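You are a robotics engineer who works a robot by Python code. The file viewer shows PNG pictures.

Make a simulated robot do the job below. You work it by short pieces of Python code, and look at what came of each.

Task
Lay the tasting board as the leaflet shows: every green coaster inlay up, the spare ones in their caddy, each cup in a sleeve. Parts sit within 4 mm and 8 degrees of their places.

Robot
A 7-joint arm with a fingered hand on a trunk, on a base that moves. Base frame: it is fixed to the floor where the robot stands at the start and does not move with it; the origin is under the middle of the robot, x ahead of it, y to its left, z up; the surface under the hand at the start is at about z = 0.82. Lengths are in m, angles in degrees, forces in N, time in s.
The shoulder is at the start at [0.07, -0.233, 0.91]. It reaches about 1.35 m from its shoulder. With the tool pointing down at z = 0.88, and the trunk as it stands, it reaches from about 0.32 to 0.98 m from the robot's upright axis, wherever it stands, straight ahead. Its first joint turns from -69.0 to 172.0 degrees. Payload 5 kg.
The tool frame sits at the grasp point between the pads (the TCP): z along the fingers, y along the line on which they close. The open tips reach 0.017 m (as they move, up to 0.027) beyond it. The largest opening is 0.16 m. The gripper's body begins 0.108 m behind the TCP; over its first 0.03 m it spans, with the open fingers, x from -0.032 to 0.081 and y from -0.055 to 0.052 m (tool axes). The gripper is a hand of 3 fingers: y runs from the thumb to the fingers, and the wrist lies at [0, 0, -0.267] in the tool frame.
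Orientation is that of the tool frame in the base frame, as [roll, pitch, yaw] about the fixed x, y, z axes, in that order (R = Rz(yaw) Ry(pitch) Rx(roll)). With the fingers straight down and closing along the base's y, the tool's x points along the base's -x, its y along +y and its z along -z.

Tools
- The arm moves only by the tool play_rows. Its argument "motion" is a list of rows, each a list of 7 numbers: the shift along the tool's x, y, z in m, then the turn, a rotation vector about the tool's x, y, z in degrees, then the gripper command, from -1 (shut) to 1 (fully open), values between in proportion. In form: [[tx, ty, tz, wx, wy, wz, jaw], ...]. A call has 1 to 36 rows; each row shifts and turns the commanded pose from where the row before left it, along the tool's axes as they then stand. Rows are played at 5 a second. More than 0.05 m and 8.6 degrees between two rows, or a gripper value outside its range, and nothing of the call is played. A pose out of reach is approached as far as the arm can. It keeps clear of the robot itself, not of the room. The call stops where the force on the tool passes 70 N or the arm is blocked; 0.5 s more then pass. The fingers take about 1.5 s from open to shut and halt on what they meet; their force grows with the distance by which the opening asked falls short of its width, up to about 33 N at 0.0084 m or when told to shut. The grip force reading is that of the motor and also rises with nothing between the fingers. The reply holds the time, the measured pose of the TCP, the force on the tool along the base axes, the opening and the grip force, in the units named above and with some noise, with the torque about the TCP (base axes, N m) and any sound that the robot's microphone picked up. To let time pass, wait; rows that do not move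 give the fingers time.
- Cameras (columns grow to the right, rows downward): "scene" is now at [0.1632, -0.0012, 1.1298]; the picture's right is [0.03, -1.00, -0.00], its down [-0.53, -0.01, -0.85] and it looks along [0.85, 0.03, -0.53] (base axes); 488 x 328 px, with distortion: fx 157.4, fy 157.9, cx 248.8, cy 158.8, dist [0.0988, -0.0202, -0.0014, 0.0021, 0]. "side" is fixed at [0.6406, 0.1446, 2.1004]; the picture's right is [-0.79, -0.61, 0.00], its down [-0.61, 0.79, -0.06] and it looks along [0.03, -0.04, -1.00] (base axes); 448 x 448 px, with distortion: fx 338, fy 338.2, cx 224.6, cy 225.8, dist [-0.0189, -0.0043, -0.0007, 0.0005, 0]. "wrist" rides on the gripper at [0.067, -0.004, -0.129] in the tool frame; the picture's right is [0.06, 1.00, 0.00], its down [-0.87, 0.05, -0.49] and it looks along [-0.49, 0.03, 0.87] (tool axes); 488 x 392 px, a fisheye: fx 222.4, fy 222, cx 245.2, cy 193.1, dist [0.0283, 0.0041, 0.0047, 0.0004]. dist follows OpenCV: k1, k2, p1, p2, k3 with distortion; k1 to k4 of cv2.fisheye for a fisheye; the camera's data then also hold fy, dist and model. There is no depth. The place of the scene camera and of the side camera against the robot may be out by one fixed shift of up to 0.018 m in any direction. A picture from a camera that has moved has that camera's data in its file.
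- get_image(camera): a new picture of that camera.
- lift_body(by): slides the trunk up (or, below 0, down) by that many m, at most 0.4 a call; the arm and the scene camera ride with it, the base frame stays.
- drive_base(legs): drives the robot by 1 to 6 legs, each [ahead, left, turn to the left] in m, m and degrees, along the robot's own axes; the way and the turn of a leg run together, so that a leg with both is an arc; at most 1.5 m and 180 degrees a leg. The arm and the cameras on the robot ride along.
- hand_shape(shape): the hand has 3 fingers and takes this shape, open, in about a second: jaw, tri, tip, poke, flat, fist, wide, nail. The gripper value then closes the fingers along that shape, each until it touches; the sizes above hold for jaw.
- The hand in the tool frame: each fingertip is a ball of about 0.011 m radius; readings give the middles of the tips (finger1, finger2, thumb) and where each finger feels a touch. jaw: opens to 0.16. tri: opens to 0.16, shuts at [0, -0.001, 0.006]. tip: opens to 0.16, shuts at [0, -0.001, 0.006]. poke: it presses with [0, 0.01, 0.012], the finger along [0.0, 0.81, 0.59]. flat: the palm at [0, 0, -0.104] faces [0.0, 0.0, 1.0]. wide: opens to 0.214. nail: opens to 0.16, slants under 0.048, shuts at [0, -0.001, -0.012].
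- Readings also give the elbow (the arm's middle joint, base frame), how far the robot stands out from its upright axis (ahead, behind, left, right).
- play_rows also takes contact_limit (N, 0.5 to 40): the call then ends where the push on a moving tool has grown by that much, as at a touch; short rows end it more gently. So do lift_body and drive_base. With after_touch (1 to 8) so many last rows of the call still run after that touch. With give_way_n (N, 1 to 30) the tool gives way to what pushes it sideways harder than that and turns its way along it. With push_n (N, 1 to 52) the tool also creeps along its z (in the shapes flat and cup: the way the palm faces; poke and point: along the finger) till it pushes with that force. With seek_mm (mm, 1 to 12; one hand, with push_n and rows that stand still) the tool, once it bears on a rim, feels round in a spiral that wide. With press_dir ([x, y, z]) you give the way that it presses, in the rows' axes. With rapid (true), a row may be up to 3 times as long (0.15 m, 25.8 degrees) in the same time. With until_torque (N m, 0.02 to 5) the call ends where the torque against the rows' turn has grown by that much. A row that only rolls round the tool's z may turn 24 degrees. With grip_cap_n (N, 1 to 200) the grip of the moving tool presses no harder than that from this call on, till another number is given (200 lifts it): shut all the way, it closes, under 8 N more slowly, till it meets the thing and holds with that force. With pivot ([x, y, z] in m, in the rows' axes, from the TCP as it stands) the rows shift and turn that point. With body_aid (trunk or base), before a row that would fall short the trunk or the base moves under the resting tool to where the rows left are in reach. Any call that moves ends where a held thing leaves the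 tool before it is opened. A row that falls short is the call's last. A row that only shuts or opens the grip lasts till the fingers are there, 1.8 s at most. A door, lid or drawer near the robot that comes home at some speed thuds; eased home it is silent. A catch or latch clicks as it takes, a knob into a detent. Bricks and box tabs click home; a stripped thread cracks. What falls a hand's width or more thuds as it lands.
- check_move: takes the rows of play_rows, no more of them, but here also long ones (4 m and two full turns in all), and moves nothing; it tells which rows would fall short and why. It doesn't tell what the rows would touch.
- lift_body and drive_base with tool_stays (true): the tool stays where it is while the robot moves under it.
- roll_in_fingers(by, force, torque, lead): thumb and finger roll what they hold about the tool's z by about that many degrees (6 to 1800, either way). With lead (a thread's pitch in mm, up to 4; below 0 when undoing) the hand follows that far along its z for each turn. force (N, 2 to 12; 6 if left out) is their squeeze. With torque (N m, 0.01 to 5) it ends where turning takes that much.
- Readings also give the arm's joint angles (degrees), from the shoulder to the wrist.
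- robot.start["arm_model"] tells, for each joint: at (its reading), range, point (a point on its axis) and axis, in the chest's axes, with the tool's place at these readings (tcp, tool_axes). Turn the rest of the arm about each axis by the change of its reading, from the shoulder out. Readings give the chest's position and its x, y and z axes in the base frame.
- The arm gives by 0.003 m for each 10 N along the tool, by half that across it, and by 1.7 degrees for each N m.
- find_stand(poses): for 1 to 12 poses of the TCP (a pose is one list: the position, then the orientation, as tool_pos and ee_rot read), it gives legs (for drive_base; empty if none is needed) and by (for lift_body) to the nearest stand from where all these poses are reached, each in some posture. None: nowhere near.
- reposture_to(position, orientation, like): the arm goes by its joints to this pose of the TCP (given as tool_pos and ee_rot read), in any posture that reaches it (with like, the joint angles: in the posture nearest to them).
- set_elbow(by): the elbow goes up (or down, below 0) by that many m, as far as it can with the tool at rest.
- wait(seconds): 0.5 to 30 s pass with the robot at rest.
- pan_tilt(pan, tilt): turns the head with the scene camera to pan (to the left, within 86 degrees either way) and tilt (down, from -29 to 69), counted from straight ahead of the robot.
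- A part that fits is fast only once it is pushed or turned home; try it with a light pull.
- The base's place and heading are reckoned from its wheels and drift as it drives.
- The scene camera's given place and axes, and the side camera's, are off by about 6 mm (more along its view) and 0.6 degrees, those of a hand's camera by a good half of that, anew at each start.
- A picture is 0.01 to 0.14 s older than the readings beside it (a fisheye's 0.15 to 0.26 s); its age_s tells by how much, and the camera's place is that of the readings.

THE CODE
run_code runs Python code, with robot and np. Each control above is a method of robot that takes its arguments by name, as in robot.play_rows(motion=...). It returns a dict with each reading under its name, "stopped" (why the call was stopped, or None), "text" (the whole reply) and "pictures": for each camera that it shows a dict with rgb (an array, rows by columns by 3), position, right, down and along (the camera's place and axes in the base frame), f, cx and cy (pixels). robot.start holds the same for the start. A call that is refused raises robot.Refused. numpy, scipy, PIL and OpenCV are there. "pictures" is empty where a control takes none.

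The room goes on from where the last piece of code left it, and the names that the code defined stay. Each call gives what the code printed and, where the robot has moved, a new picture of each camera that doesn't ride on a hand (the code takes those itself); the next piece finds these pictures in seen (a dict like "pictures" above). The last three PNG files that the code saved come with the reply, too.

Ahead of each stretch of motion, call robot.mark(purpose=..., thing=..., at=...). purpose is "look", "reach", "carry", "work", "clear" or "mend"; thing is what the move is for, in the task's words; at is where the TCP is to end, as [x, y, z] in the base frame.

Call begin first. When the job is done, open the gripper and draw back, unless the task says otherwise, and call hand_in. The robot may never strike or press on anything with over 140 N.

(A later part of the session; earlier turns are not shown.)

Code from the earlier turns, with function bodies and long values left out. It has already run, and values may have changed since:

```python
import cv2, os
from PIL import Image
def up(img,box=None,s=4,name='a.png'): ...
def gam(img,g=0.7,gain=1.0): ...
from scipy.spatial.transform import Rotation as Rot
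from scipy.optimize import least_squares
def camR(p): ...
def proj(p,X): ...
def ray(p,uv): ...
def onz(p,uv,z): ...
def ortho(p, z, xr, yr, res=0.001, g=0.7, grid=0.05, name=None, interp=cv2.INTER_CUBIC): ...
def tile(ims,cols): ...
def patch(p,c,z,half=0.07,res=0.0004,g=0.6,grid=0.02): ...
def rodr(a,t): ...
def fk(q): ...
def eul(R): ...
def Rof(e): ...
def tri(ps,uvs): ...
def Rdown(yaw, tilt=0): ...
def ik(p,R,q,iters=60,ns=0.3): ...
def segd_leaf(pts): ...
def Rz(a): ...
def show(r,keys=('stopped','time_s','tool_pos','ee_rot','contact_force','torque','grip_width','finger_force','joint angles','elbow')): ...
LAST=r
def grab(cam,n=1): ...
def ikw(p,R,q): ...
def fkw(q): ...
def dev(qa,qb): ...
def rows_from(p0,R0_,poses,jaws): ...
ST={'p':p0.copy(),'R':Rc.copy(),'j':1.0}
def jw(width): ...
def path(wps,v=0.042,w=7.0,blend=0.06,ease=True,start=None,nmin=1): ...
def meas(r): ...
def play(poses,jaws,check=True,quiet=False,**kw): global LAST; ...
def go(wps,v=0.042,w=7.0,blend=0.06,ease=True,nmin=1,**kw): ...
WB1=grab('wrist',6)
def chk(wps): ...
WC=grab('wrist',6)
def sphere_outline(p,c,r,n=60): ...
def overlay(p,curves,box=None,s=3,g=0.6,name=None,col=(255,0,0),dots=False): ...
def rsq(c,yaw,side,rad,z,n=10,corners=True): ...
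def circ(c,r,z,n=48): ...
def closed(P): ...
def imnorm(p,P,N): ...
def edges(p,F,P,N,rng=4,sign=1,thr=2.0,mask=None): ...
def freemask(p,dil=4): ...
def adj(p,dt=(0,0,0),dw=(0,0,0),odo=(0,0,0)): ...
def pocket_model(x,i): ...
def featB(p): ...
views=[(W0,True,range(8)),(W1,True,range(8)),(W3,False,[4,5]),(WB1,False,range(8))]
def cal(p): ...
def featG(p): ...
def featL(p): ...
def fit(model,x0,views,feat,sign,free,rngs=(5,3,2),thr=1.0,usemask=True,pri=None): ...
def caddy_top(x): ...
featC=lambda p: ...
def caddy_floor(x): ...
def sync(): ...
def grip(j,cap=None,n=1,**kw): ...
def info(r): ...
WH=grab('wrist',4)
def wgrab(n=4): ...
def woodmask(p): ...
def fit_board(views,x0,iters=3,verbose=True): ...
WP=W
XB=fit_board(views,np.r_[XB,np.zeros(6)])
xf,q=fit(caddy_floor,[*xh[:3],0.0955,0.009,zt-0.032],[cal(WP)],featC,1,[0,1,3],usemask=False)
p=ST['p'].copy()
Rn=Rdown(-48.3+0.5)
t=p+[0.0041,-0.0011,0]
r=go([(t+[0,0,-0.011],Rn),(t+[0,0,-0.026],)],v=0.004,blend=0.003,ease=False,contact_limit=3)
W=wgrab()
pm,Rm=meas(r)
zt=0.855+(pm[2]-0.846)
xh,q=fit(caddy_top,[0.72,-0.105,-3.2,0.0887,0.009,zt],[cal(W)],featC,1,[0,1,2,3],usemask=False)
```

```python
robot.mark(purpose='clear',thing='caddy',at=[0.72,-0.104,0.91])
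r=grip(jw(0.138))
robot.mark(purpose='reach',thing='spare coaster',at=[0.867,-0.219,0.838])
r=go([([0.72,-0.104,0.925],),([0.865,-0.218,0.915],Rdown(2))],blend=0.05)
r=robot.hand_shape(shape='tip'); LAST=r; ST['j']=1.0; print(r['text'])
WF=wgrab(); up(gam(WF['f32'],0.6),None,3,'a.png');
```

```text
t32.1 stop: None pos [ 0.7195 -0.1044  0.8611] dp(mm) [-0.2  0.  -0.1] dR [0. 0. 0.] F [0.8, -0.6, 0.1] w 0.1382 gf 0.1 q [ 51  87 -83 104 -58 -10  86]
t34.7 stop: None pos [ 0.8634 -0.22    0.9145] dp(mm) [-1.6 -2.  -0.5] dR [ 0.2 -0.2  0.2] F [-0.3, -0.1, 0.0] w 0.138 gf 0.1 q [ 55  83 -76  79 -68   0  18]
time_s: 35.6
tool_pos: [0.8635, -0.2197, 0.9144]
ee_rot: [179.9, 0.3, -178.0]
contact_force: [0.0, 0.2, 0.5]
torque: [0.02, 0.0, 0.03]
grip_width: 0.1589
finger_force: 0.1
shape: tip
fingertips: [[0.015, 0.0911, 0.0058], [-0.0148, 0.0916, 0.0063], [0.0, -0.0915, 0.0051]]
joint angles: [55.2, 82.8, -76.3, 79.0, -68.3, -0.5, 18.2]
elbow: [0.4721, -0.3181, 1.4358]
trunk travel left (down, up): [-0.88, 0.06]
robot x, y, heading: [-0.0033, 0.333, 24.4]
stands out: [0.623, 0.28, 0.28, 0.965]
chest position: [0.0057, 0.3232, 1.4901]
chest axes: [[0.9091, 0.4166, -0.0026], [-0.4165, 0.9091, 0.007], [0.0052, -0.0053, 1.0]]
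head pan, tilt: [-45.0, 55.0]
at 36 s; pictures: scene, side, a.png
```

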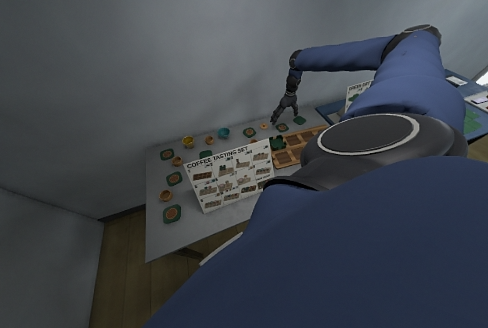

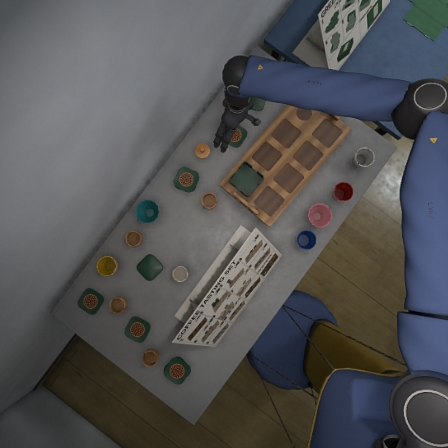

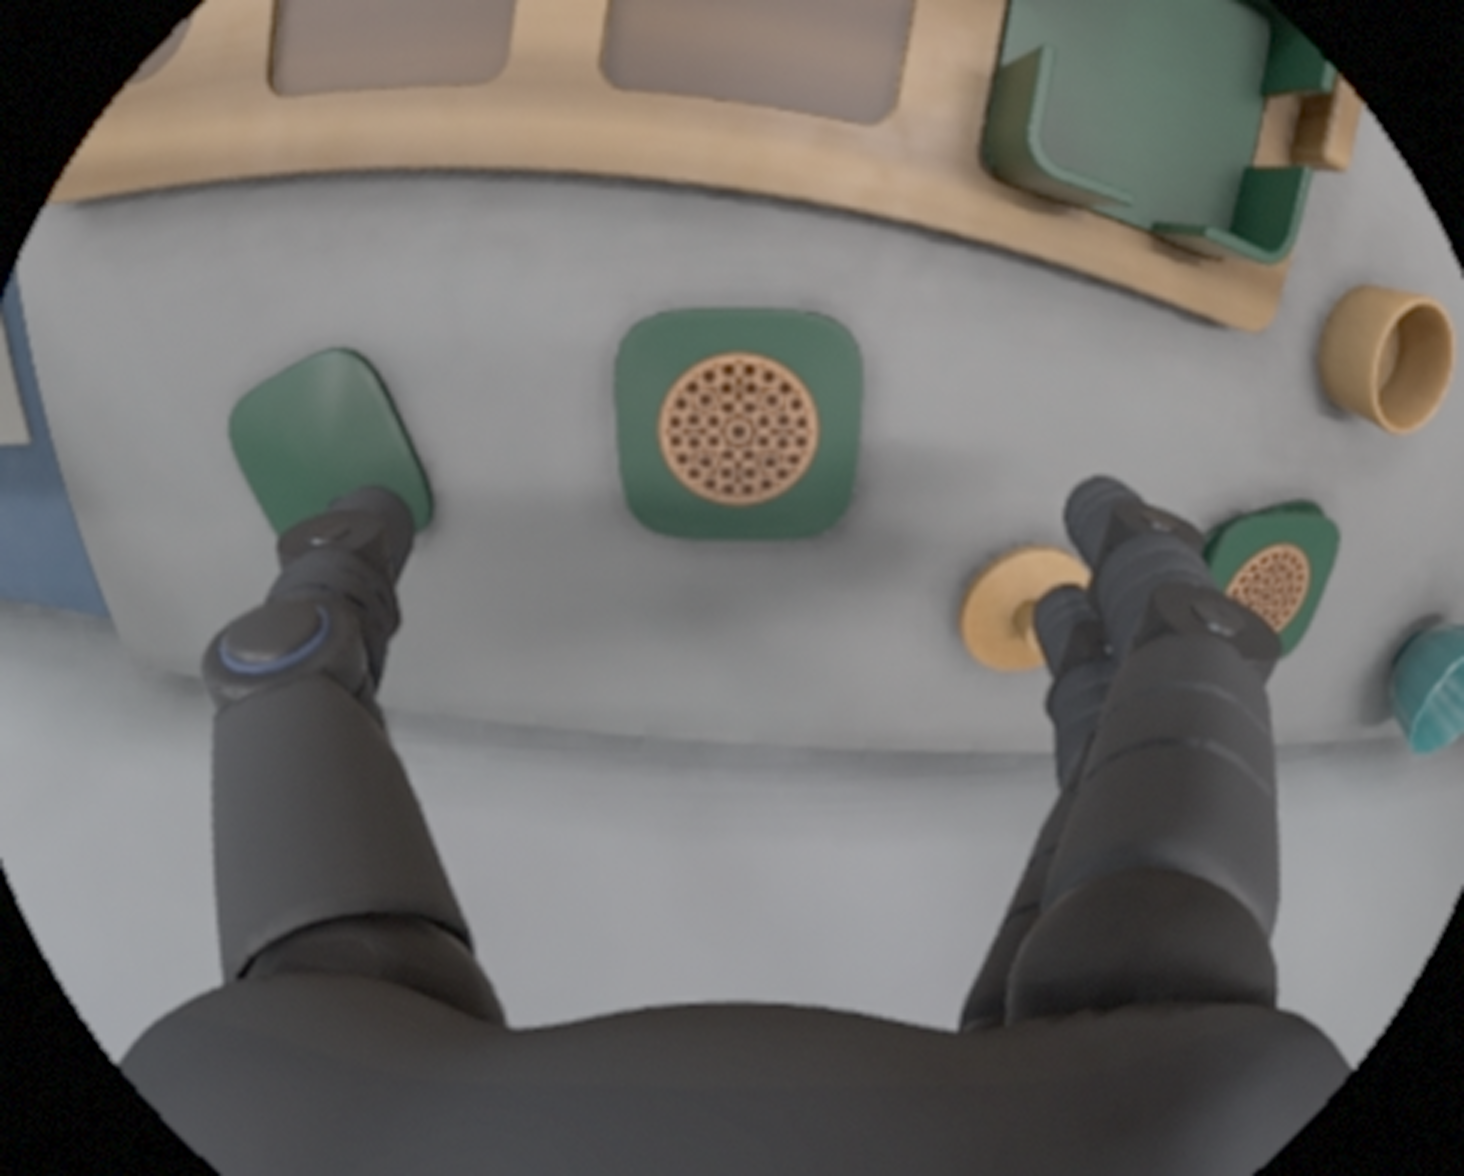

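```python
def inlay(x): return circ(x[:2],x[2],x[3],40)
vs=[cal(p) for p in (WF,WB1,WP,WC)]
xi,q=fit(inlay,[0.867,-0.219,0.0275,0.826],vs[:3],featG,1,range(4),rngs=(4,2,2),usemask=False); print('inlay',xi,q)
def supel(x,n=64):
    # x: cx,cy,yaw,half width,exponent,z
    t=np.linspace(0,2*np.pi,n,endpoint=False)+np.pi/n; e=x[4]
    r=x[3]/(np.abs(np.cos(t))**e+np.abs(np.sin(t))**e)**(1/e); L=np.c_[r*np.cos(t),r*np.sin(t)]
    N=np.sign(L)*np.abs(L/x[3])**(e-1); N/=np.linalg.norm(N,axis=1,keepdims=True); A=Rz(x[2])[:2,:2]
    return np.c_[L@A.T+x[:2],np.full(n,x[5])],np.c_[N@A.T,np.zeros(n)]
xs_,q=fit(supel,[xi[0],xi[1],2,0.041,5,xi[3]],vs[:1],featC,1,range(5),usemask=False); print('outline',xs_,q)
Image.fromarray(tile([overlay(vs[0],[supel(xs_)[0],inlay(xi)[0]],(195,92,297,190),7,dots=True),overlay(vs[2],[supel(xs_)[0],inlay(xi)[0]],(220,245,304,320),9,dots=True),overlay(vs[0],[],(65,105,155,190),8),overlay(cal(WH),[],(395,170,470,255),8)],2)).save('a.png')
```

```text
inlay [ 0.8624 -0.219   0.0285  0.8247] (0.34, 120)
outline [ 0.8621 -0.2186  5.0917  0.0414  4.1536  0.8247] (0.14, 64)
at 36 s; pictures: a.png
```

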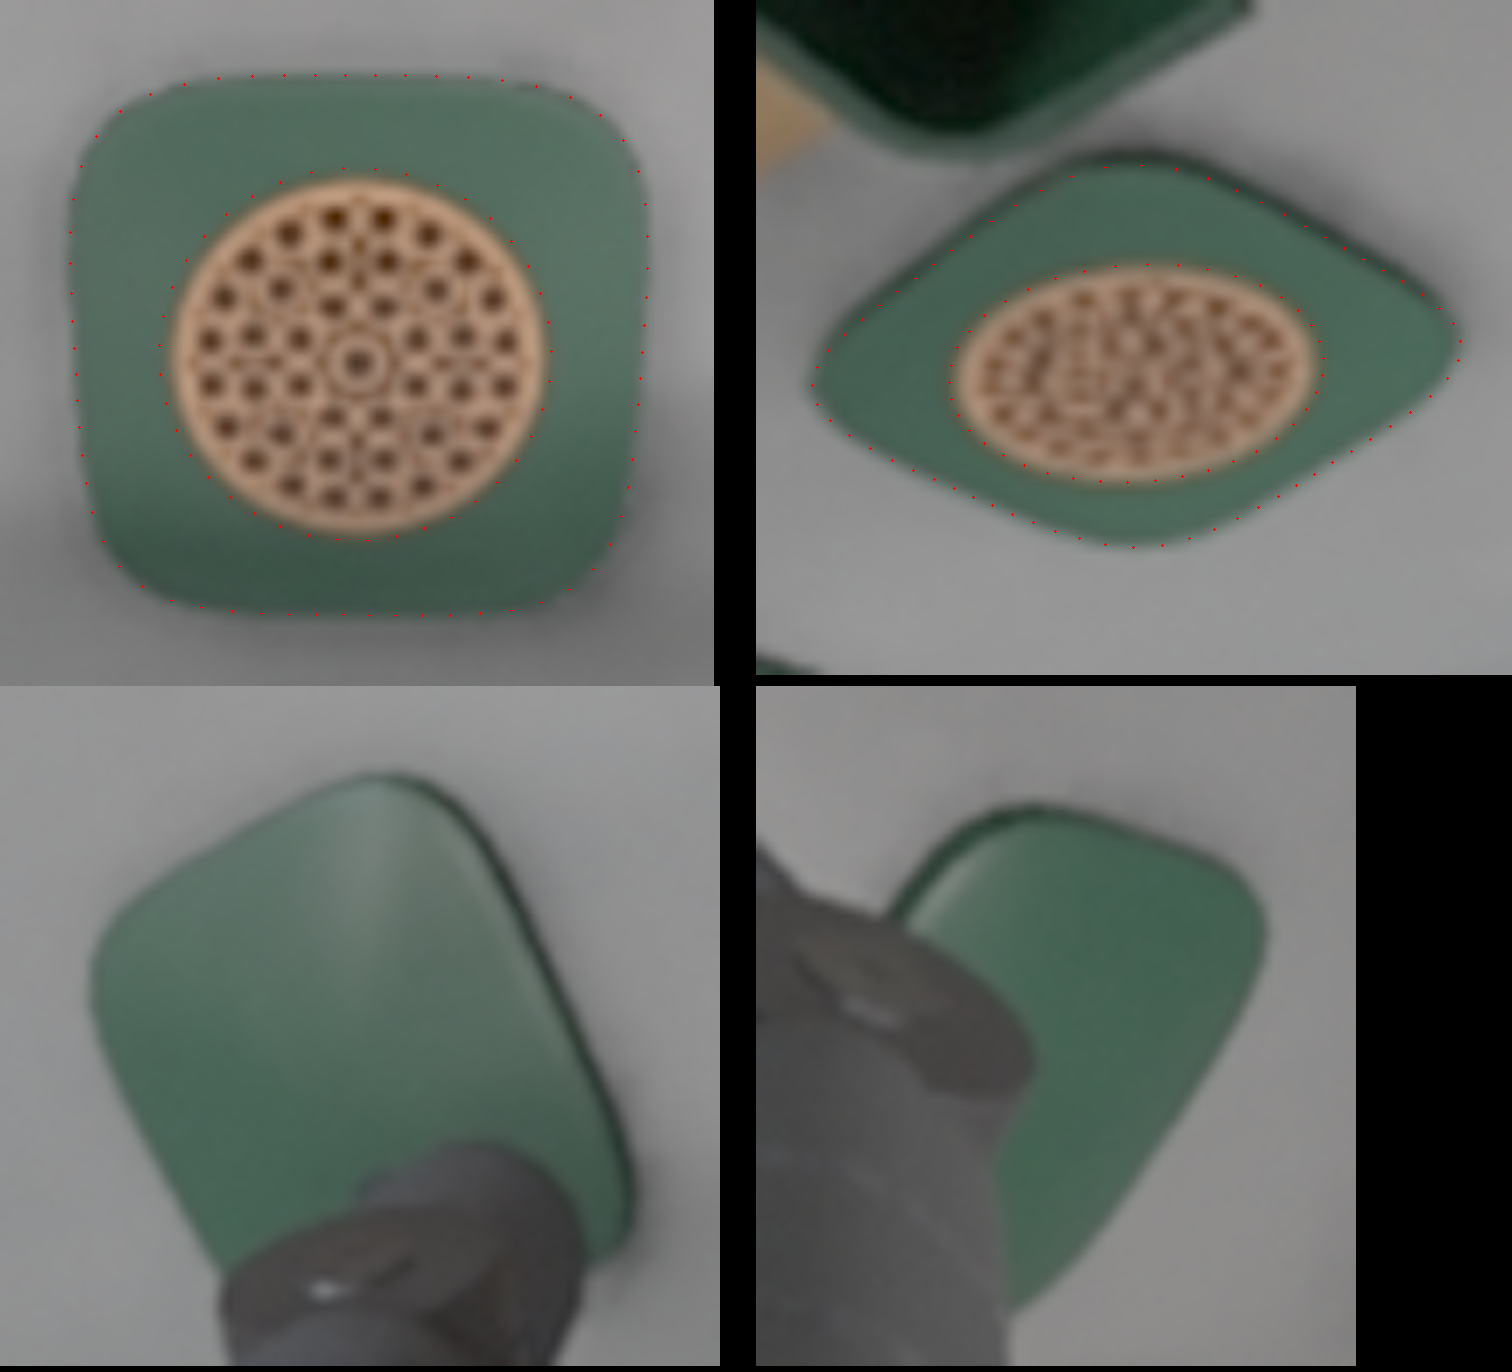

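```python
sync()
r=go([([0.8622,-0.2187,0.862],Rdown(5.1),jw(0.097))],v=0.02); print(r['fingertips'])
W=wgrab(); up(gam(W['f32'],0.6),None,3,'a.png');
xi2,q=fit(inlay,xi,[cal(W)],featG,1,range(3),rngs=(4,2,2),usemask=False); print('inlay',xi2,q)
```

```text
t37.9 stop: None pos [ 0.862  -0.2172  0.8622] dp(mm) [-0.2  1.5  0.2] dR [-0.1  0.4  0.1] F [0.2, 0.3, 0.1] w 0.0971 gf 0.1 q [ 55  80 -81  76 -64   0  15]
[[0.016, 0.0592, 0.0073], [-0.0153, 0.0589, 0.0059], [0.0001, -0.0601, 0.0053]]
inlay [ 0.8628 -0.2197  0.028   0.8247] (0.05, 40)
at 38 s; pictures: scene, side, a.png
```

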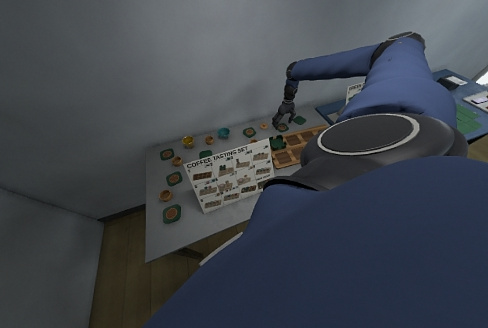

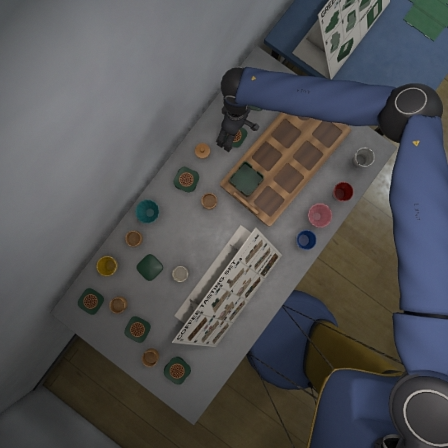

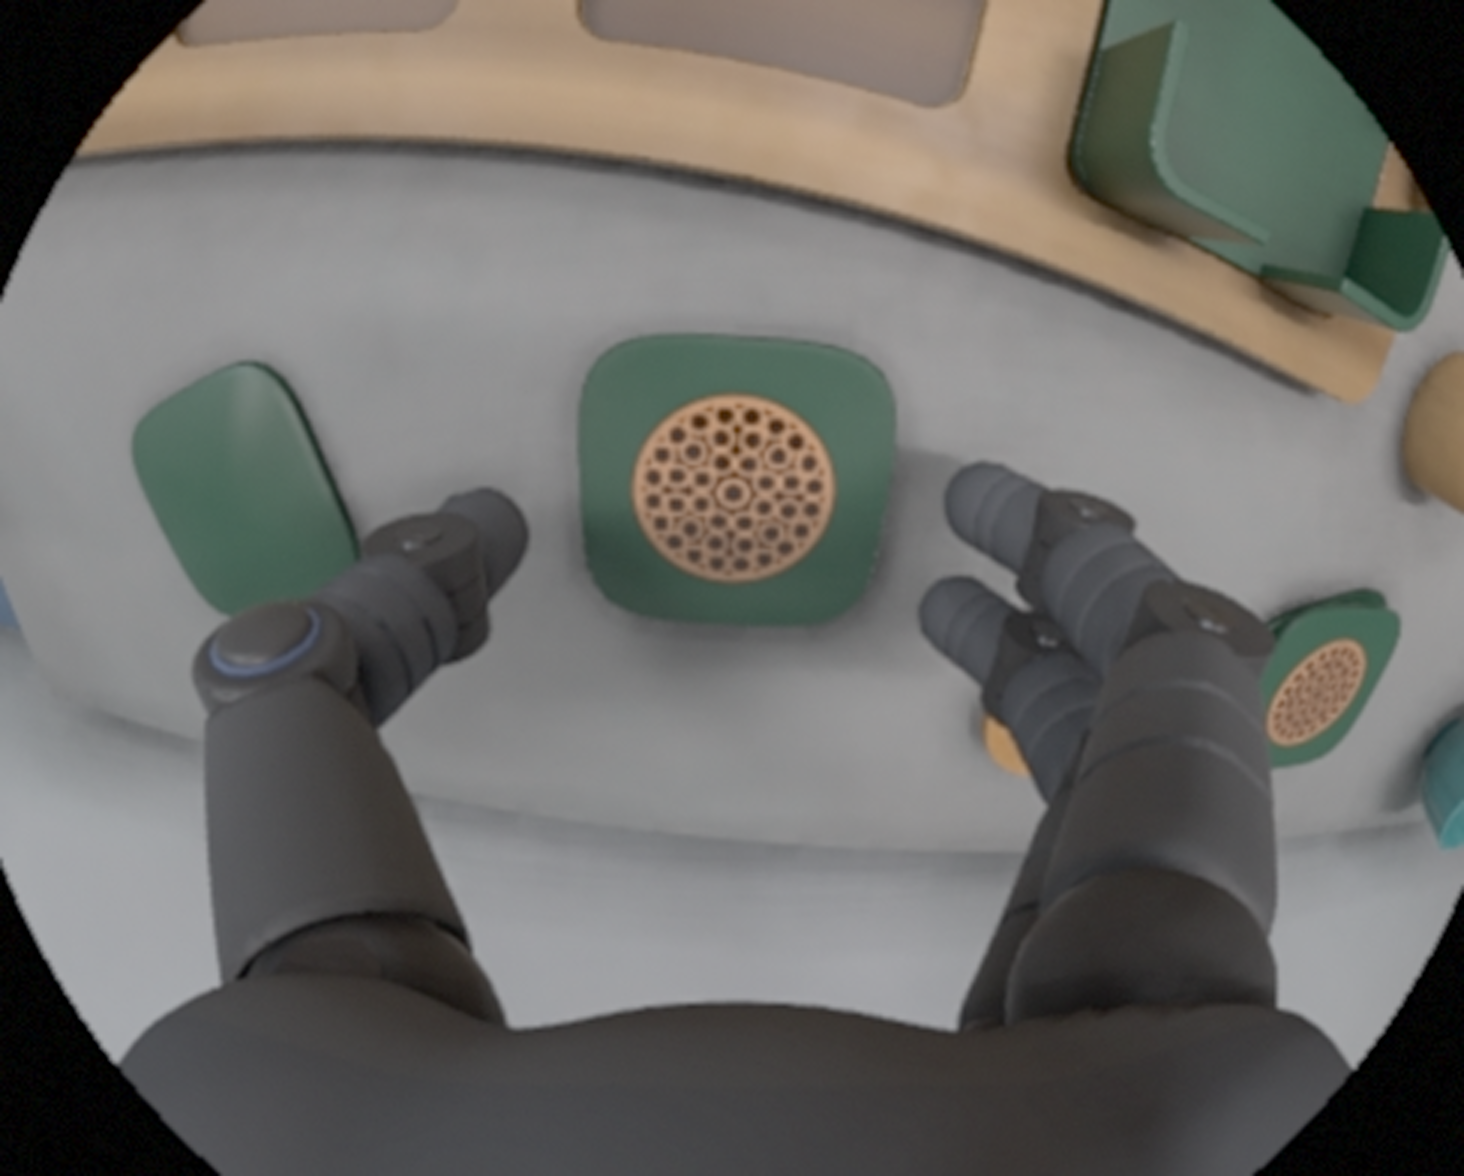

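```python
sync()
c=np.array([0.8626,-0.2192]); 
r=go([([c[0],c[1]+0.0005,0.848],Rdown(5.1)),([c[0],c[1]+0.0005,0.830],)],v=0.004,blend=0.003,ease=False,contact_limit=3); print(r['fingertips'],r.get('touch'))
r=grip(-1,8,push_n=3); print(r['text'])
W=wgrab(); up(gam(W['f32'],0.6),(120,90,380,270),5,'a.png');
```

```text
t40.1 stop: stopped in row 8: the force on the tool changed by as much as was asked; the commanded pose now lies on the row's line, as far along as the tool got pos [ 0.8639 -0.2206  0.8375] dp(mm) [ 1.3 -1.9  7.5] dR [0.3 0.  0.1] F [-0.8, 0.8, 2.1] w 0.0966 gf 0.0 q [ 53  79 -82  74 -61   1  14]
[[0.0149, 0.0587, 0.006], [-0.0153, 0.0589, 0.0059], [0.0001, -0.0601, 0.0053]] [[0.0157, 0.0612, 0.0193], None, None]
t41.8 stop: None pos [ 0.8637 -0.2203  0.838 ] dp(mm) [-0.2  0.3  0.5] dR [-0.1 -0.1 -0. ] F [1.4, -0.4, 3.7] w 0.0748 gf 4.8 q [ 53  79 -82  74 -61   1  14]
time_s: 41.8
tool_pos: [0.8637, -0.2203, 0.838]
ee_rot: [179.8, 0.1, -174.8]
contact_force: [1.4, -0.4, 3.7]
torque: [-0.01, -0.01, 0.0]
grip_width: 0.0748
finger_force: 4.8
shape: tip
fingertips: [[0.0159, 0.0477, 0.0057], [-0.0151, 0.048, 0.0066], [0.001, -0.0487, 0.0056]]
touch: [[0.016, 0.0416, 0.0126], [-0.0137, 0.0415, 0.0131], [-0.0001, -0.0415, 0.0116]]
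joint angles: [53.3, 79.3, -81.7, 74.3, -61.0, 0.9, 14.2]
elbow: [0.4929, -0.2959, 1.4107]
joints allow a turn about the tool's z of: [160.0, -190.0]
trunk travel left (down, up): [-0.88, 0.06]
robot x, y, heading: [-0.0033, 0.333, 24.4]
stands out: [0.613, 0.28, 0.28, 0.953]
chest position: [0.0052, 0.324, 1.4899]
chest axes: [[0.9091, 0.4166, -0.0025], [-0.4165, 0.9091, 0.0068], [0.0051, -0.0051, 1.0]]
head pan, tilt: [-45.0, 55.0]
at 42 s; pictures: scene, side, a.png
```

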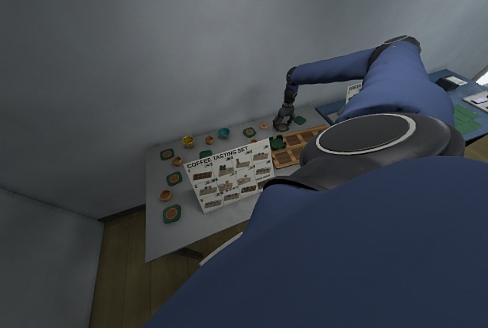

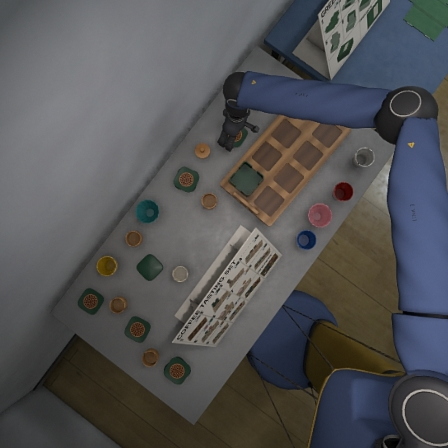

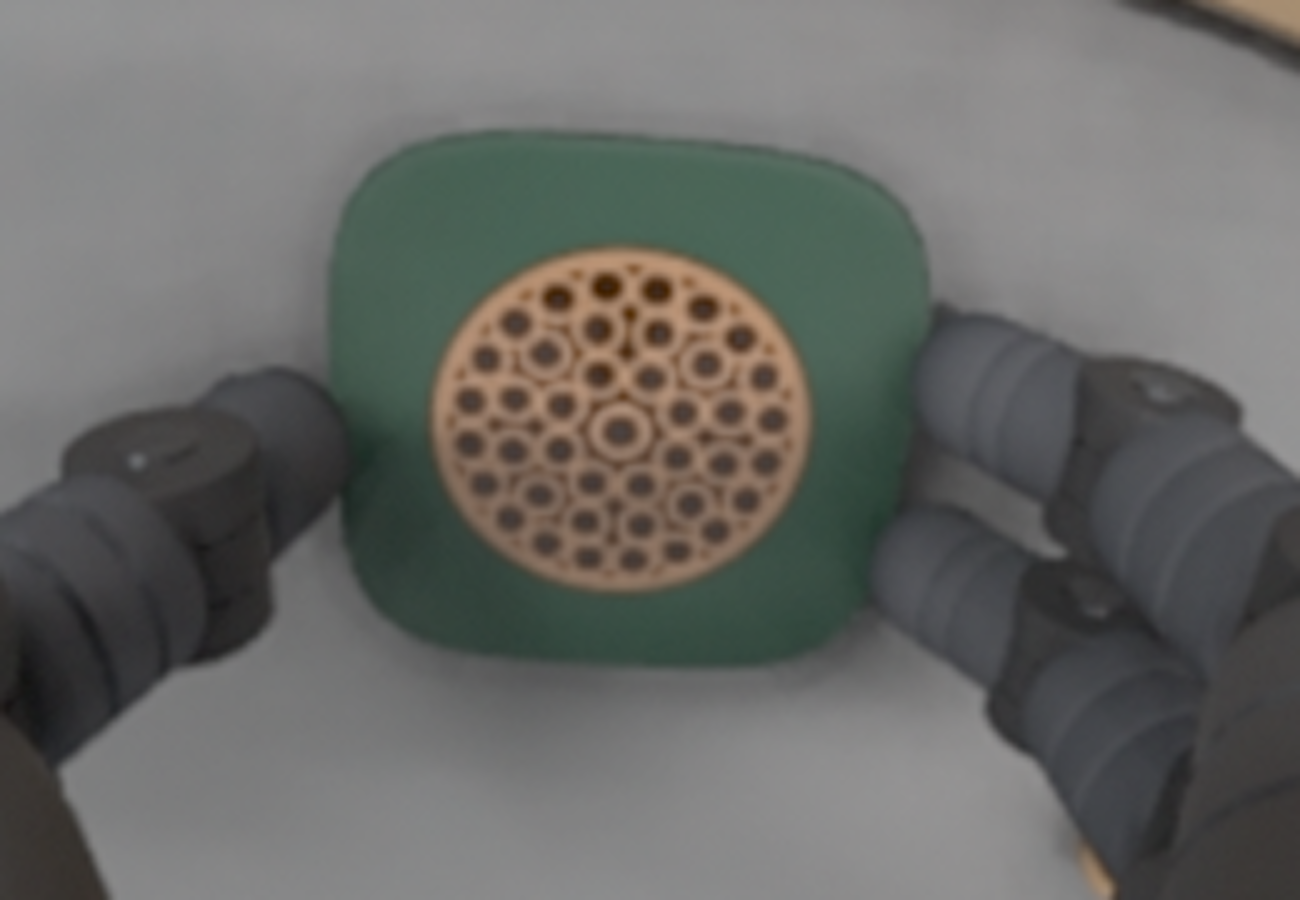

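```python
robot.mark(purpose='carry',thing='spare coaster',at=[0.72,-0.104,0.875])
p=ST['p'].copy()
r=go([(p+[0,0,0.03],)],v=0.008); print(r['fingertips'],r.get('touch'))
W=wgrab(); up(gam(W['f32'],0.6),(120,90,380,270),5,'a.png');
```

```text
t43.0 stop: stopped in row 4: the held thing left the tool; the commanded pose is now the measured one pos [ 0.8625 -0.2194  0.848 ] dp(mm) [ -1.2   0.9 -20. ] dR [-0.   0.1  0. ] F [-0.4, -0.2, -0.5] w 0.0511 gf 0.0 q [ 54  80 -81  75 -62   1  14]
[[0.0156, 0.037, 0.0057], [-0.0149, 0.0365, 0.0066], [0.0004, -0.0365, 0.0049]] None
at 43 s; pictures: scene, side, a.png
```

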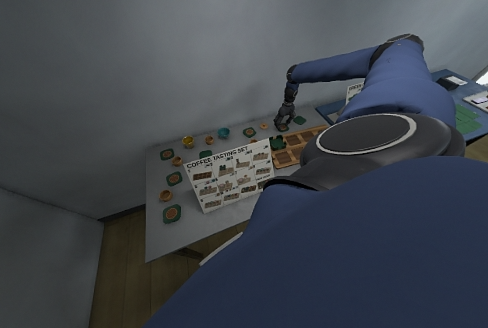

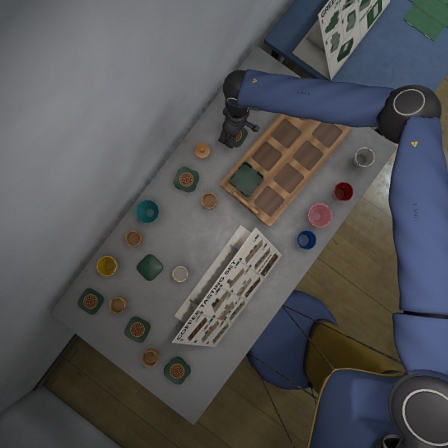

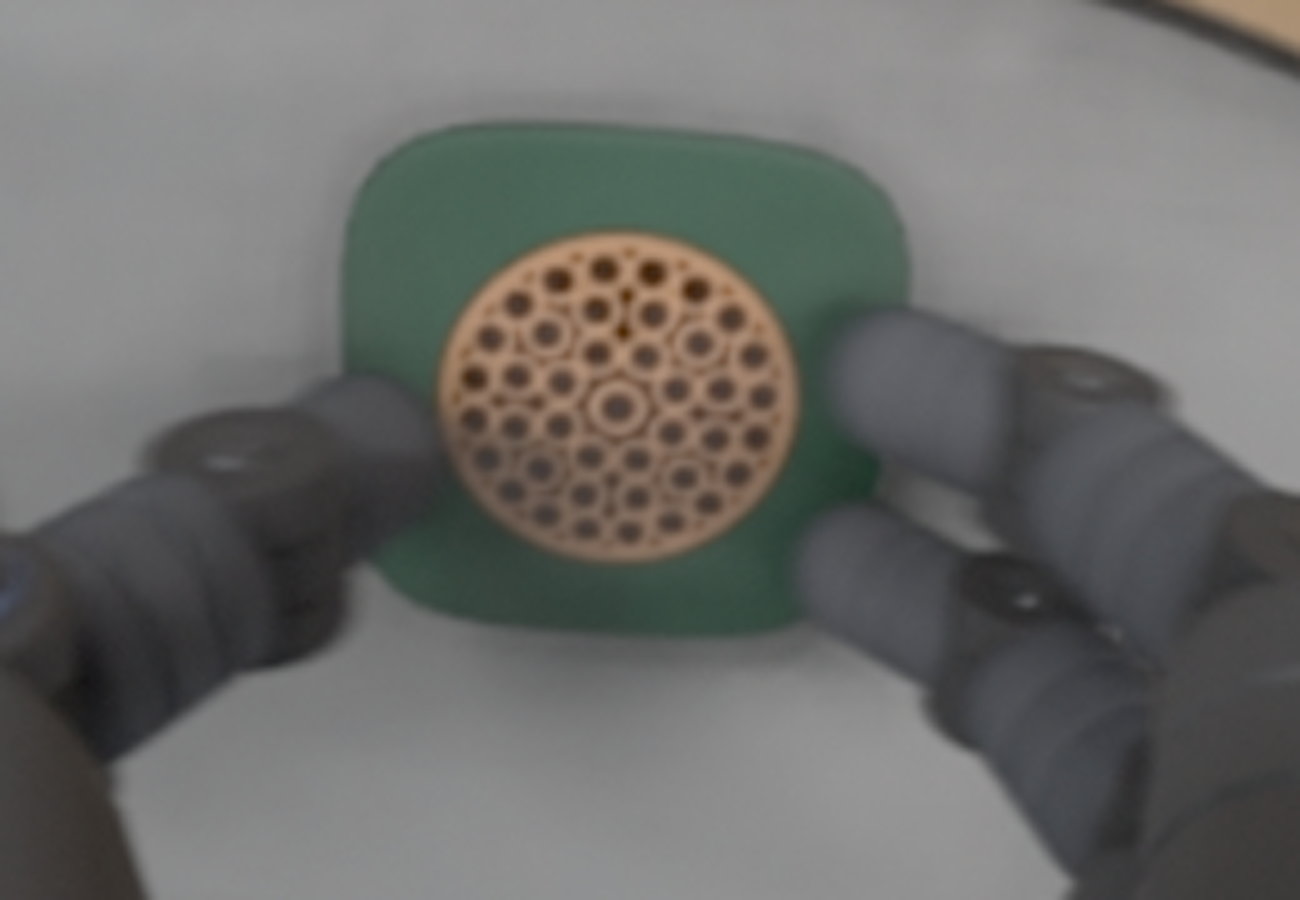

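```python
robot.mark(purpose='mend',thing='spare coaster',at=[0.8627,-0.219,0.835])
sync()
r=go([([0.8627,-0.219,0.852],Rdown(5.1),jw(0.096))],nmin=3,ease=False,grip_cap_n=8)
r=grip(jw(0.096))
W=wgrab(); xi2,q=fit(inlay,xi,[cal(W)],featG,1,range(3),rngs=(4,2,2),usemask=False); print('inlay',xi2,q)
xs2,q=fit(supel,[xi2[0],xi2[1],5,0.041,4.2,xi[3]],[cal(W)],featC,1,range(4)); print('outline',xs2,q)
up(gam(W['f32'],0.45),(120,120,380,250),5.5,'a.png'); print(r['fingertips'])
```

```text
t45.2 stop: None pos [ 0.8637 -0.2196  0.852 ] dp(mm) [ 1.  -0.6  0. ] dR [ 0.2 -0.1  0.1] F [0.2, -0.4, -0.1] w 0.0924 gf 0.1 q [ 54  80 -81  76 -62   0  14]
t45.6 stop: None pos [ 0.8639 -0.2194  0.8519] dp(mm) [ 1.2 -0.4 -0.1] dR [ 0.2 -0.1  0.1] F [0.0, -1.0, -0.9] w 0.0944 gf 0.0 q [ 54  80 -81  75 -62   0  14]
inlay [ 0.8622 -0.2196  0.0278  0.8247] (0.04, 40)
outline [ 0.8616 -0.2196  4.5024  0.0417  4.2     0.8247] (0.11, 28)
[[0.0152, 0.0588, 0.0058], [-0.0146, 0.0581, 0.0059], [0.0006, -0.0596, 0.0049]]
at 46 s; pictures: scene, side, a.png
```

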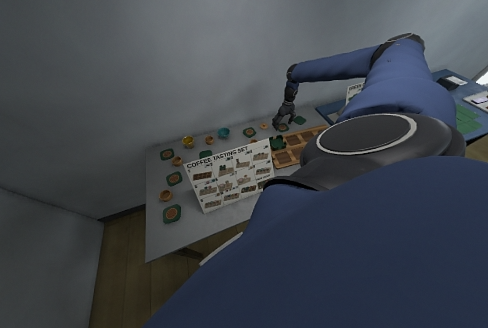

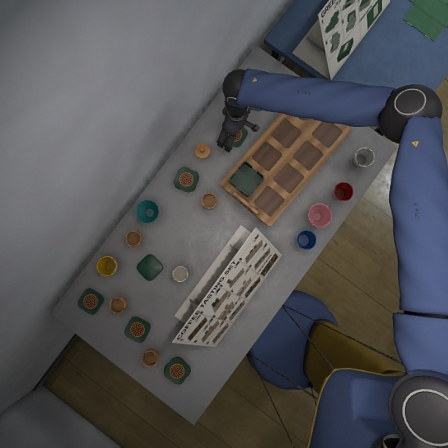

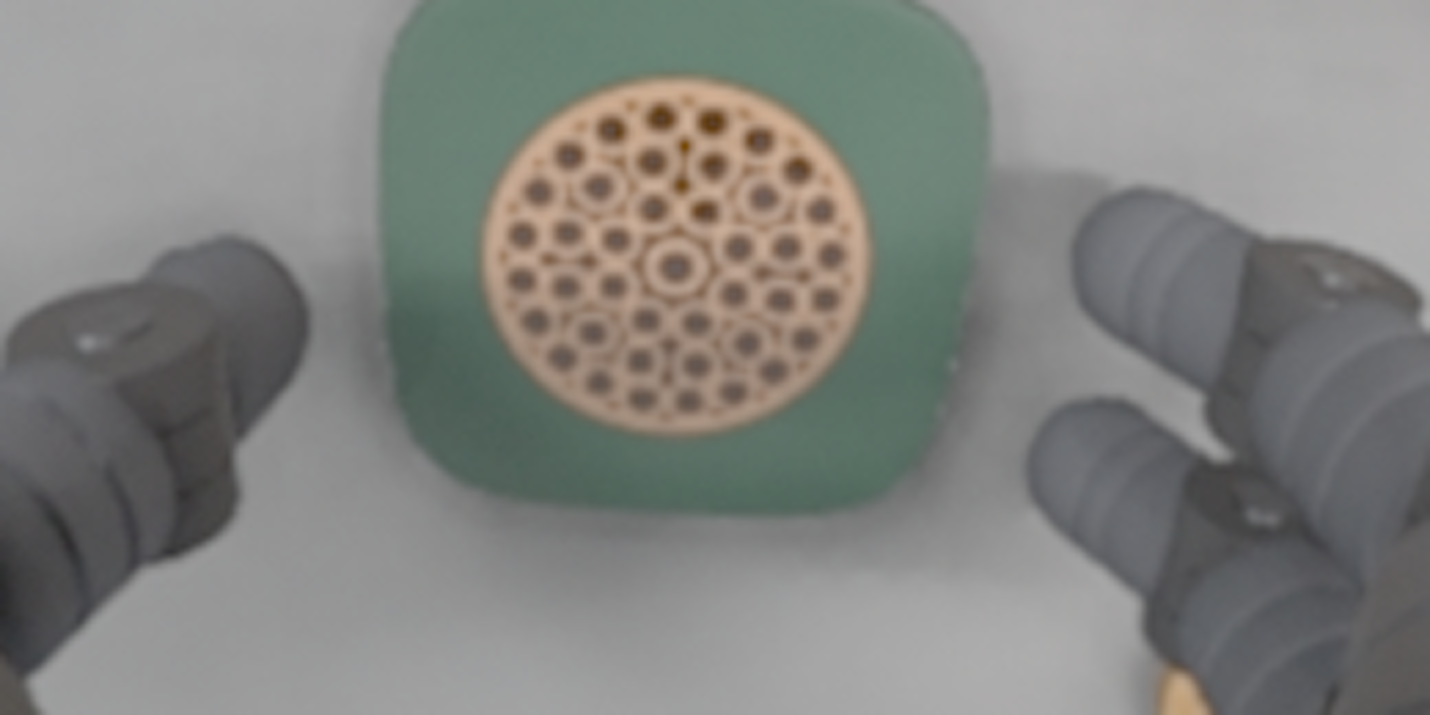

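```python
sync()
r=go([([0.8622,-0.2192,0.841],Rdown(4.7)),([0.8622,-0.2192,0.834],)],v=0.004,blend=0.002,ease=False)
r2=robot.wait(seconds=0.5); LAST=r2; print(r2['text'])
```

```text
t46.9 stop: None pos [ 0.8601 -0.2191  0.838 ] dp(mm) [-2.1  0.1  4. ] dR [ 0.3 -0.1 -0.1] F [1.1, -1.2, 6.0] w 0.0945 gf 0.1 q [ 52  79 -81  74 -61   1  15]
time_s: 47.4
tool_pos: [0.8602, -0.2195, 0.8381]
ee_rot: [179.6, 0.3, -175.3]
contact_force: [-0.1, -1.4, 8.3]
mean force: [0.11, -0.68, 7.54]
torque: [0.49, 0.07, 0.02]
grip_width: 0.0959
finger_force: 0.2
shape: tip
fingertips: [[0.0152, 0.0588, 0.0058], [-0.0151, 0.0574, 0.007], [0.0006, -0.0596, 0.0049]]
touch: [[0.0179, 0.0606, 0.0181], [-0.013, 0.0609, 0.019], -]
joint angles: [52.5, 79.4, -81.0, 74.4, -60.7, 1.1, 14.7]
elbow: [0.4894, -0.3, 1.4075]
trunk travel left (down, up): [-0.88, 0.06]
robot x, y, heading: [-0.0033, 0.333, 24.4]
stands out: [0.613, 0.28, 0.28, 0.954]
chest position: [0.0045, 0.3237, 1.4895]
chest axes: [[0.9091, 0.4165, -0.0021], [-0.4165, 0.9091, 0.0064], [0.0046, -0.005, 1.0]]
head pan, tilt: [-45.0, 55.0]
at 47 s; pictures: scene, side
```

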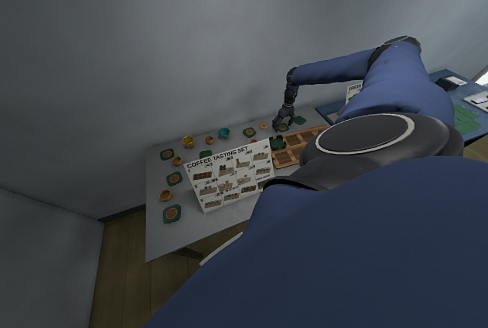

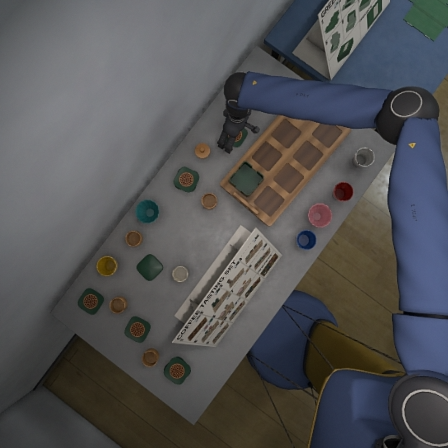

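```python
pw=cal(WF); pm_,Rm_=WF['tool']
def tool_on_x(uv,x):
    o=Rm_.T@(pw['position']-pm_); v=Rm_.T@ray(pw,np.array(uv,float)/3-1/3); return o+v*(x-o[0])/v[0]
for nm,f_dip,f_pip,t_dip,t_pip,tips in[('0.159',(1160,523),(1218,622),(322,537),(275,640),(0.091,-0.0915)),('0.116',(1115,517),(1228,622),(372,535),(243,652),(0.066,-0.073)),('0.097',(1090,512),(1213,620),(420,543),(265,645),(0.059,-0.060))]:
    a=tool_on_x(f_dip,0.027); b=tool_on_x(f_pip,0.029); c=tool_on_x(t_dip,0.015); d=tool_on_x(t_pip,0.02)
    print(nm,'finger dip',a,'pip',b,'slant %.0f len %.3f'%(np.degrees(np.arctan2(a[1]-tips[0],0.006-a[2])),np.hypot(a[1]-tips[0],0.006-a[2])),'| thumb dip',c,'pip',d,'slant %.0f'%np.degrees(np.arctan2(tips[1]-c[1],0.005-c[2])))
W=wgrab(8); up(gam(W['f32'],0.45),(130,130,380,240),6,'a.png');
```

```text
0.159 finger dip [ 0.027   0.0789 -0.0278] pip [ 0.029   0.0636 -0.0663] slant -20 len 0.036 | thumb dip [ 0.015  -0.0777 -0.0293] pip [ 0.02   -0.0603 -0.0685] slant -22
0.116 finger dip [ 0.027   0.0686 -0.0273] pip [ 0.029   0.0656 -0.0662] slant 4 len 0.033 | thumb dip [ 0.015  -0.0673 -0.0277] pip [ 0.02   -0.0636 -0.0718] slant -10
0.097 finger dip [ 0.027   0.0637 -0.0261] pip [ 0.029   0.063  -0.0658] slant 8 len 0.032 | thumb dip [ 0.015  -0.0561 -0.03  ] pip [ 0.02   -0.0611 -0.0698] slant -6
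at 47 s; pictures: a.png
```

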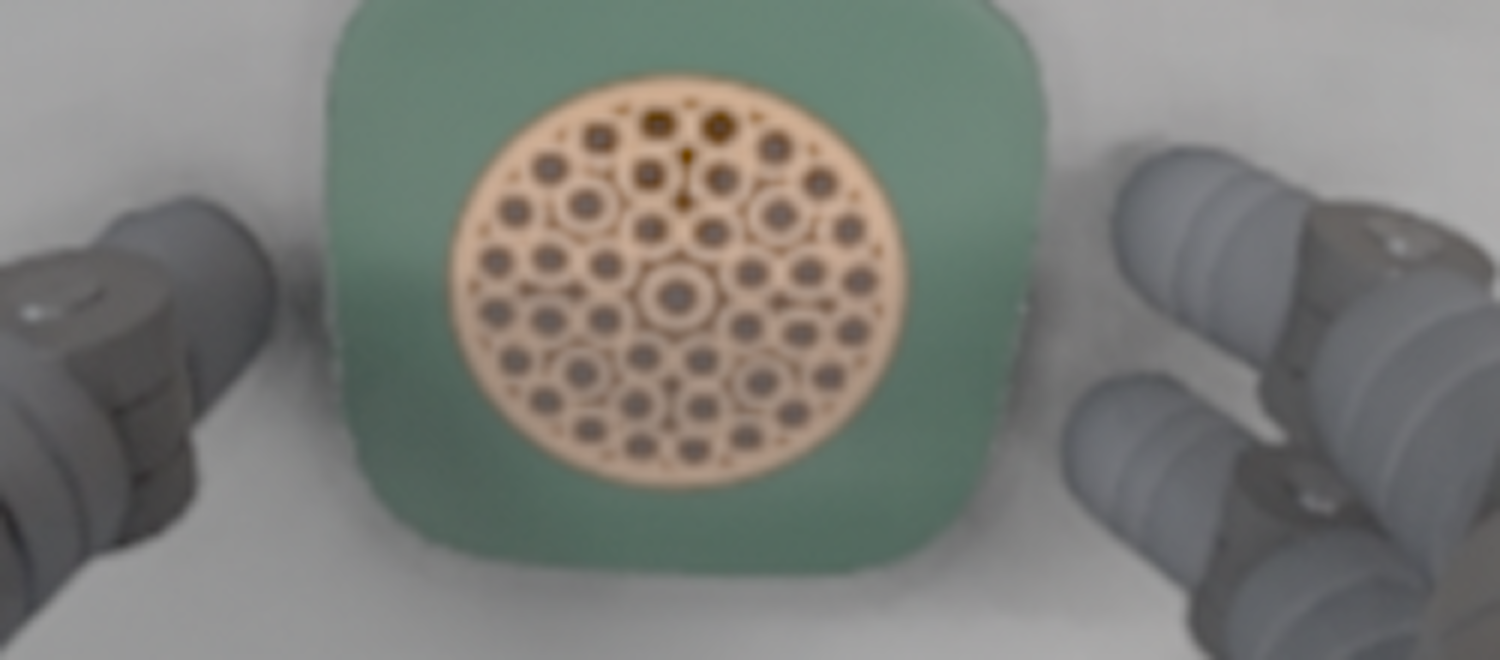

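```python
def Rx(a): return Rot.from_euler('x',a,degrees=True).as_matrix()
def Ry(a): return Rot.from_euler('y',a,degrees=True).as_matrix()
Rn=Rz(4.7)@Rx(1.3)@Rdown(0)
r=play([(ST['p']+[0.001,0,-0.001],Rn)]*3,[ST['j']]*3,check=False); print(r['fingertips'],r.get('touch'),r.get('torque'),r.get('mean force'))
r=grip(-1,4); print(r['text'])
```

```text
t48.1 stop: None pos [ 0.8623 -0.2198  0.8374] dp(mm) [-0.9 -0.6  4.4] dR [-0.5 -0.3 -0.2] F [-3.6, 0.4, 11.3] w 0.0962 gf 0.1 q [ 52  79 -81  74 -61   2  14]
[[0.0144, 0.0591, 0.0061], [-0.016, 0.059, 0.0062], [0.0004, -0.0591, 0.0048]] [[0.0182, 0.062, 0.0181], None, [0.0031, -0.0673, 0.0164]] [-0.14, 0.16, -0.02] [-2.51, 0.16, 11.61]
t48.8 stop: None pos [ 0.8624 -0.2207  0.839 ] dp(mm) [-0.8 -1.5  6. ] dR [-0.5 -0.4 -0.2] F [-0.6, 0.2, 9.2] w 0.0895 gf 0.1 q [ 52  79 -81  74 -60   2  15]
time_s: 48.8
tool_pos: [0.8624, -0.2207, 0.839]
ee_rot: [179.2, 0.4, -175.5]
contact_force: [-0.6, 0.2, 9.2]
mean force: [-2.28, -0.15, 10.82]
torque: [-0.12, 0.07, -0.07]
grip_width: 0.0895
finger_force: 0.1
shape: tip
fingertips: [[0.0149, 0.0554, 0.0057], [-0.0153, 0.055, 0.0061], [-0.0003, -0.0578, 0.0034]]
touch: [[0.0198, 0.058, 0.0178], [-0.0101, 0.0564, 0.0186], [0.0037, -0.0648, 0.0158]]
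joint angles: [52.4, 79.3, -81.0, 74.0, -60.5, 1.5, 14.6]
elbow: [0.4915, -0.3002, 1.4079]
joints allow a turn about the tool's z of: [160.0, -190.0]
trunk travel left (down, up): [-0.88, 0.06]
robot x, y, heading: [-0.0033, 0.333, 24.4]
stands out: [0.613, 0.28, 0.28, 0.956]
chest position: [0.0052, 0.3238, 1.4898]
chest axes: [[0.9091, 0.4166, -0.002], [-0.4165, 0.9091, 0.0061], [0.0043, -0.0047, 1.0]]
head pan, tilt: [-45.0, 55.0]
at 49 s; pictures: scene, side
```

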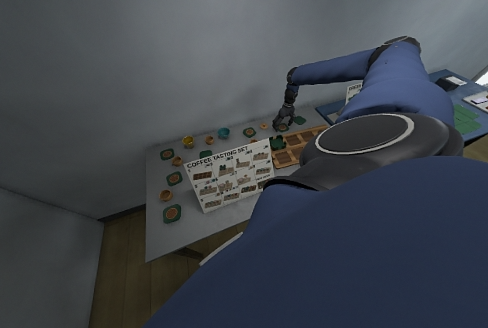

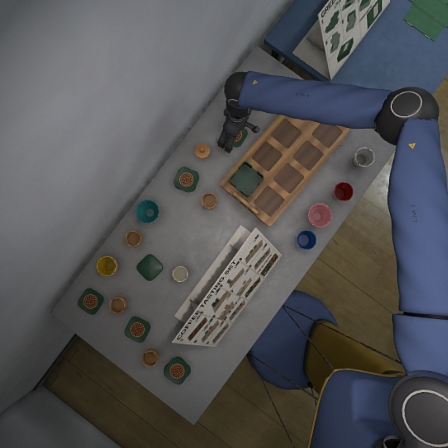

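```python
r=play([(ST['p']+[0,0,0.0033],ST['R'])]*4,[-1]*4,check=False,grip_cap_n=5); print(r['fingertips'],r.get('touch'),r.get('torque'),r.get('mean force'))
r=grip(-1,5); print(r['fingertips'],r.get('touch'),r.get('torque'),r.get('mean force'))
```

```text
t50.1 stop: None pos [ 0.8631 -0.2197  0.8382] dp(mm) [-0.1 -0.5  1.9] dR [-0.5 -0.5 -0.1] F [-0.5, 1.0, 5.0] w 0.076 gf 5.3 q [ 52  80 -81  74 -60   1  15]
[[0.0145, 0.0475, 0.0059], [-0.015, 0.047, 0.0068], [0.0002, -0.0522, 0.0047]] [[0.0162, 0.0406, 0.0133], [-0.0136, 0.0414, 0.0139], [0.0019, -0.0506, 0.0152]] [-0.11, -0.02, -0.01] [0.69, -0.26, 4.65]
t50.5 stop: None pos [ 0.8631 -0.2197  0.8382] dp(mm) [-0.1 -0.5  1.9] dR [-0.5 -0.5 -0.1] F [0.0, -0.3, 4.7] w 0.0758 gf 4.9 q [ 52  80 -81  74 -60   1  15]
[[0.0149, 0.0468, 0.0076], [-0.0144, 0.0463, 0.0061], [0.0002, -0.0522, 0.0047]] [[0.0172, 0.0417, 0.0142], [-0.0146, 0.0386, 0.0119], [0.0029, -0.0512, 0.0138]] [-0.17, 0.05, 0.0] [0.53, 0.08, 4.5]
at 51 s; pictures: scene, side
```

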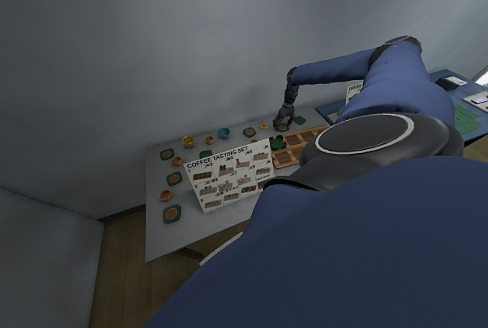

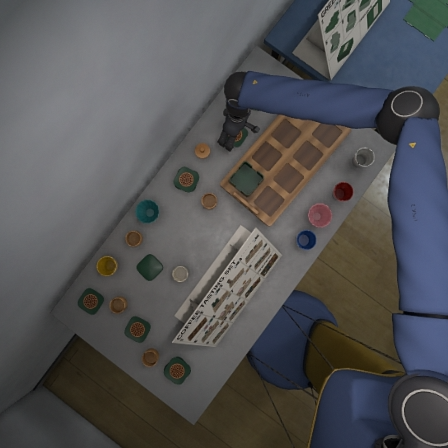

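```python
r=play([(ST['p']+[0,0,0.002*k],ST['R']) for k in range(1,6)],[-1]*5,check=False); print(r['fingertips'],r.get('touch'),r.get('torque'),r.get('mean force'))
W=wgrab(); up(gam(W['f32'],0.6),(120,90,380,270),5,'a.png');
```

```text
t52.1 stop: stopped in row 5: the held thing left the tool; the commanded pose is now the measured one pos [ 0.8619 -0.2201  0.8454] dp(mm) [-1.3 -0.9 -0.9] dR [-0.4 -0.4 -0. ] F [0.1, -0.6, 0.5] w 0.048 gf 0.0 q [ 53  80 -80  75 -61   2  15]
[[0.015, 0.0343, 0.0069], [-0.0144, 0.0322, 0.0061], [0.0002, -0.0367, 0.0054]] [[0.0209, 0.0332, 0.0195], None, None] [-0.01, 0.06, 0.0] None
at 52 s; pictures: scene, side, a.png
```

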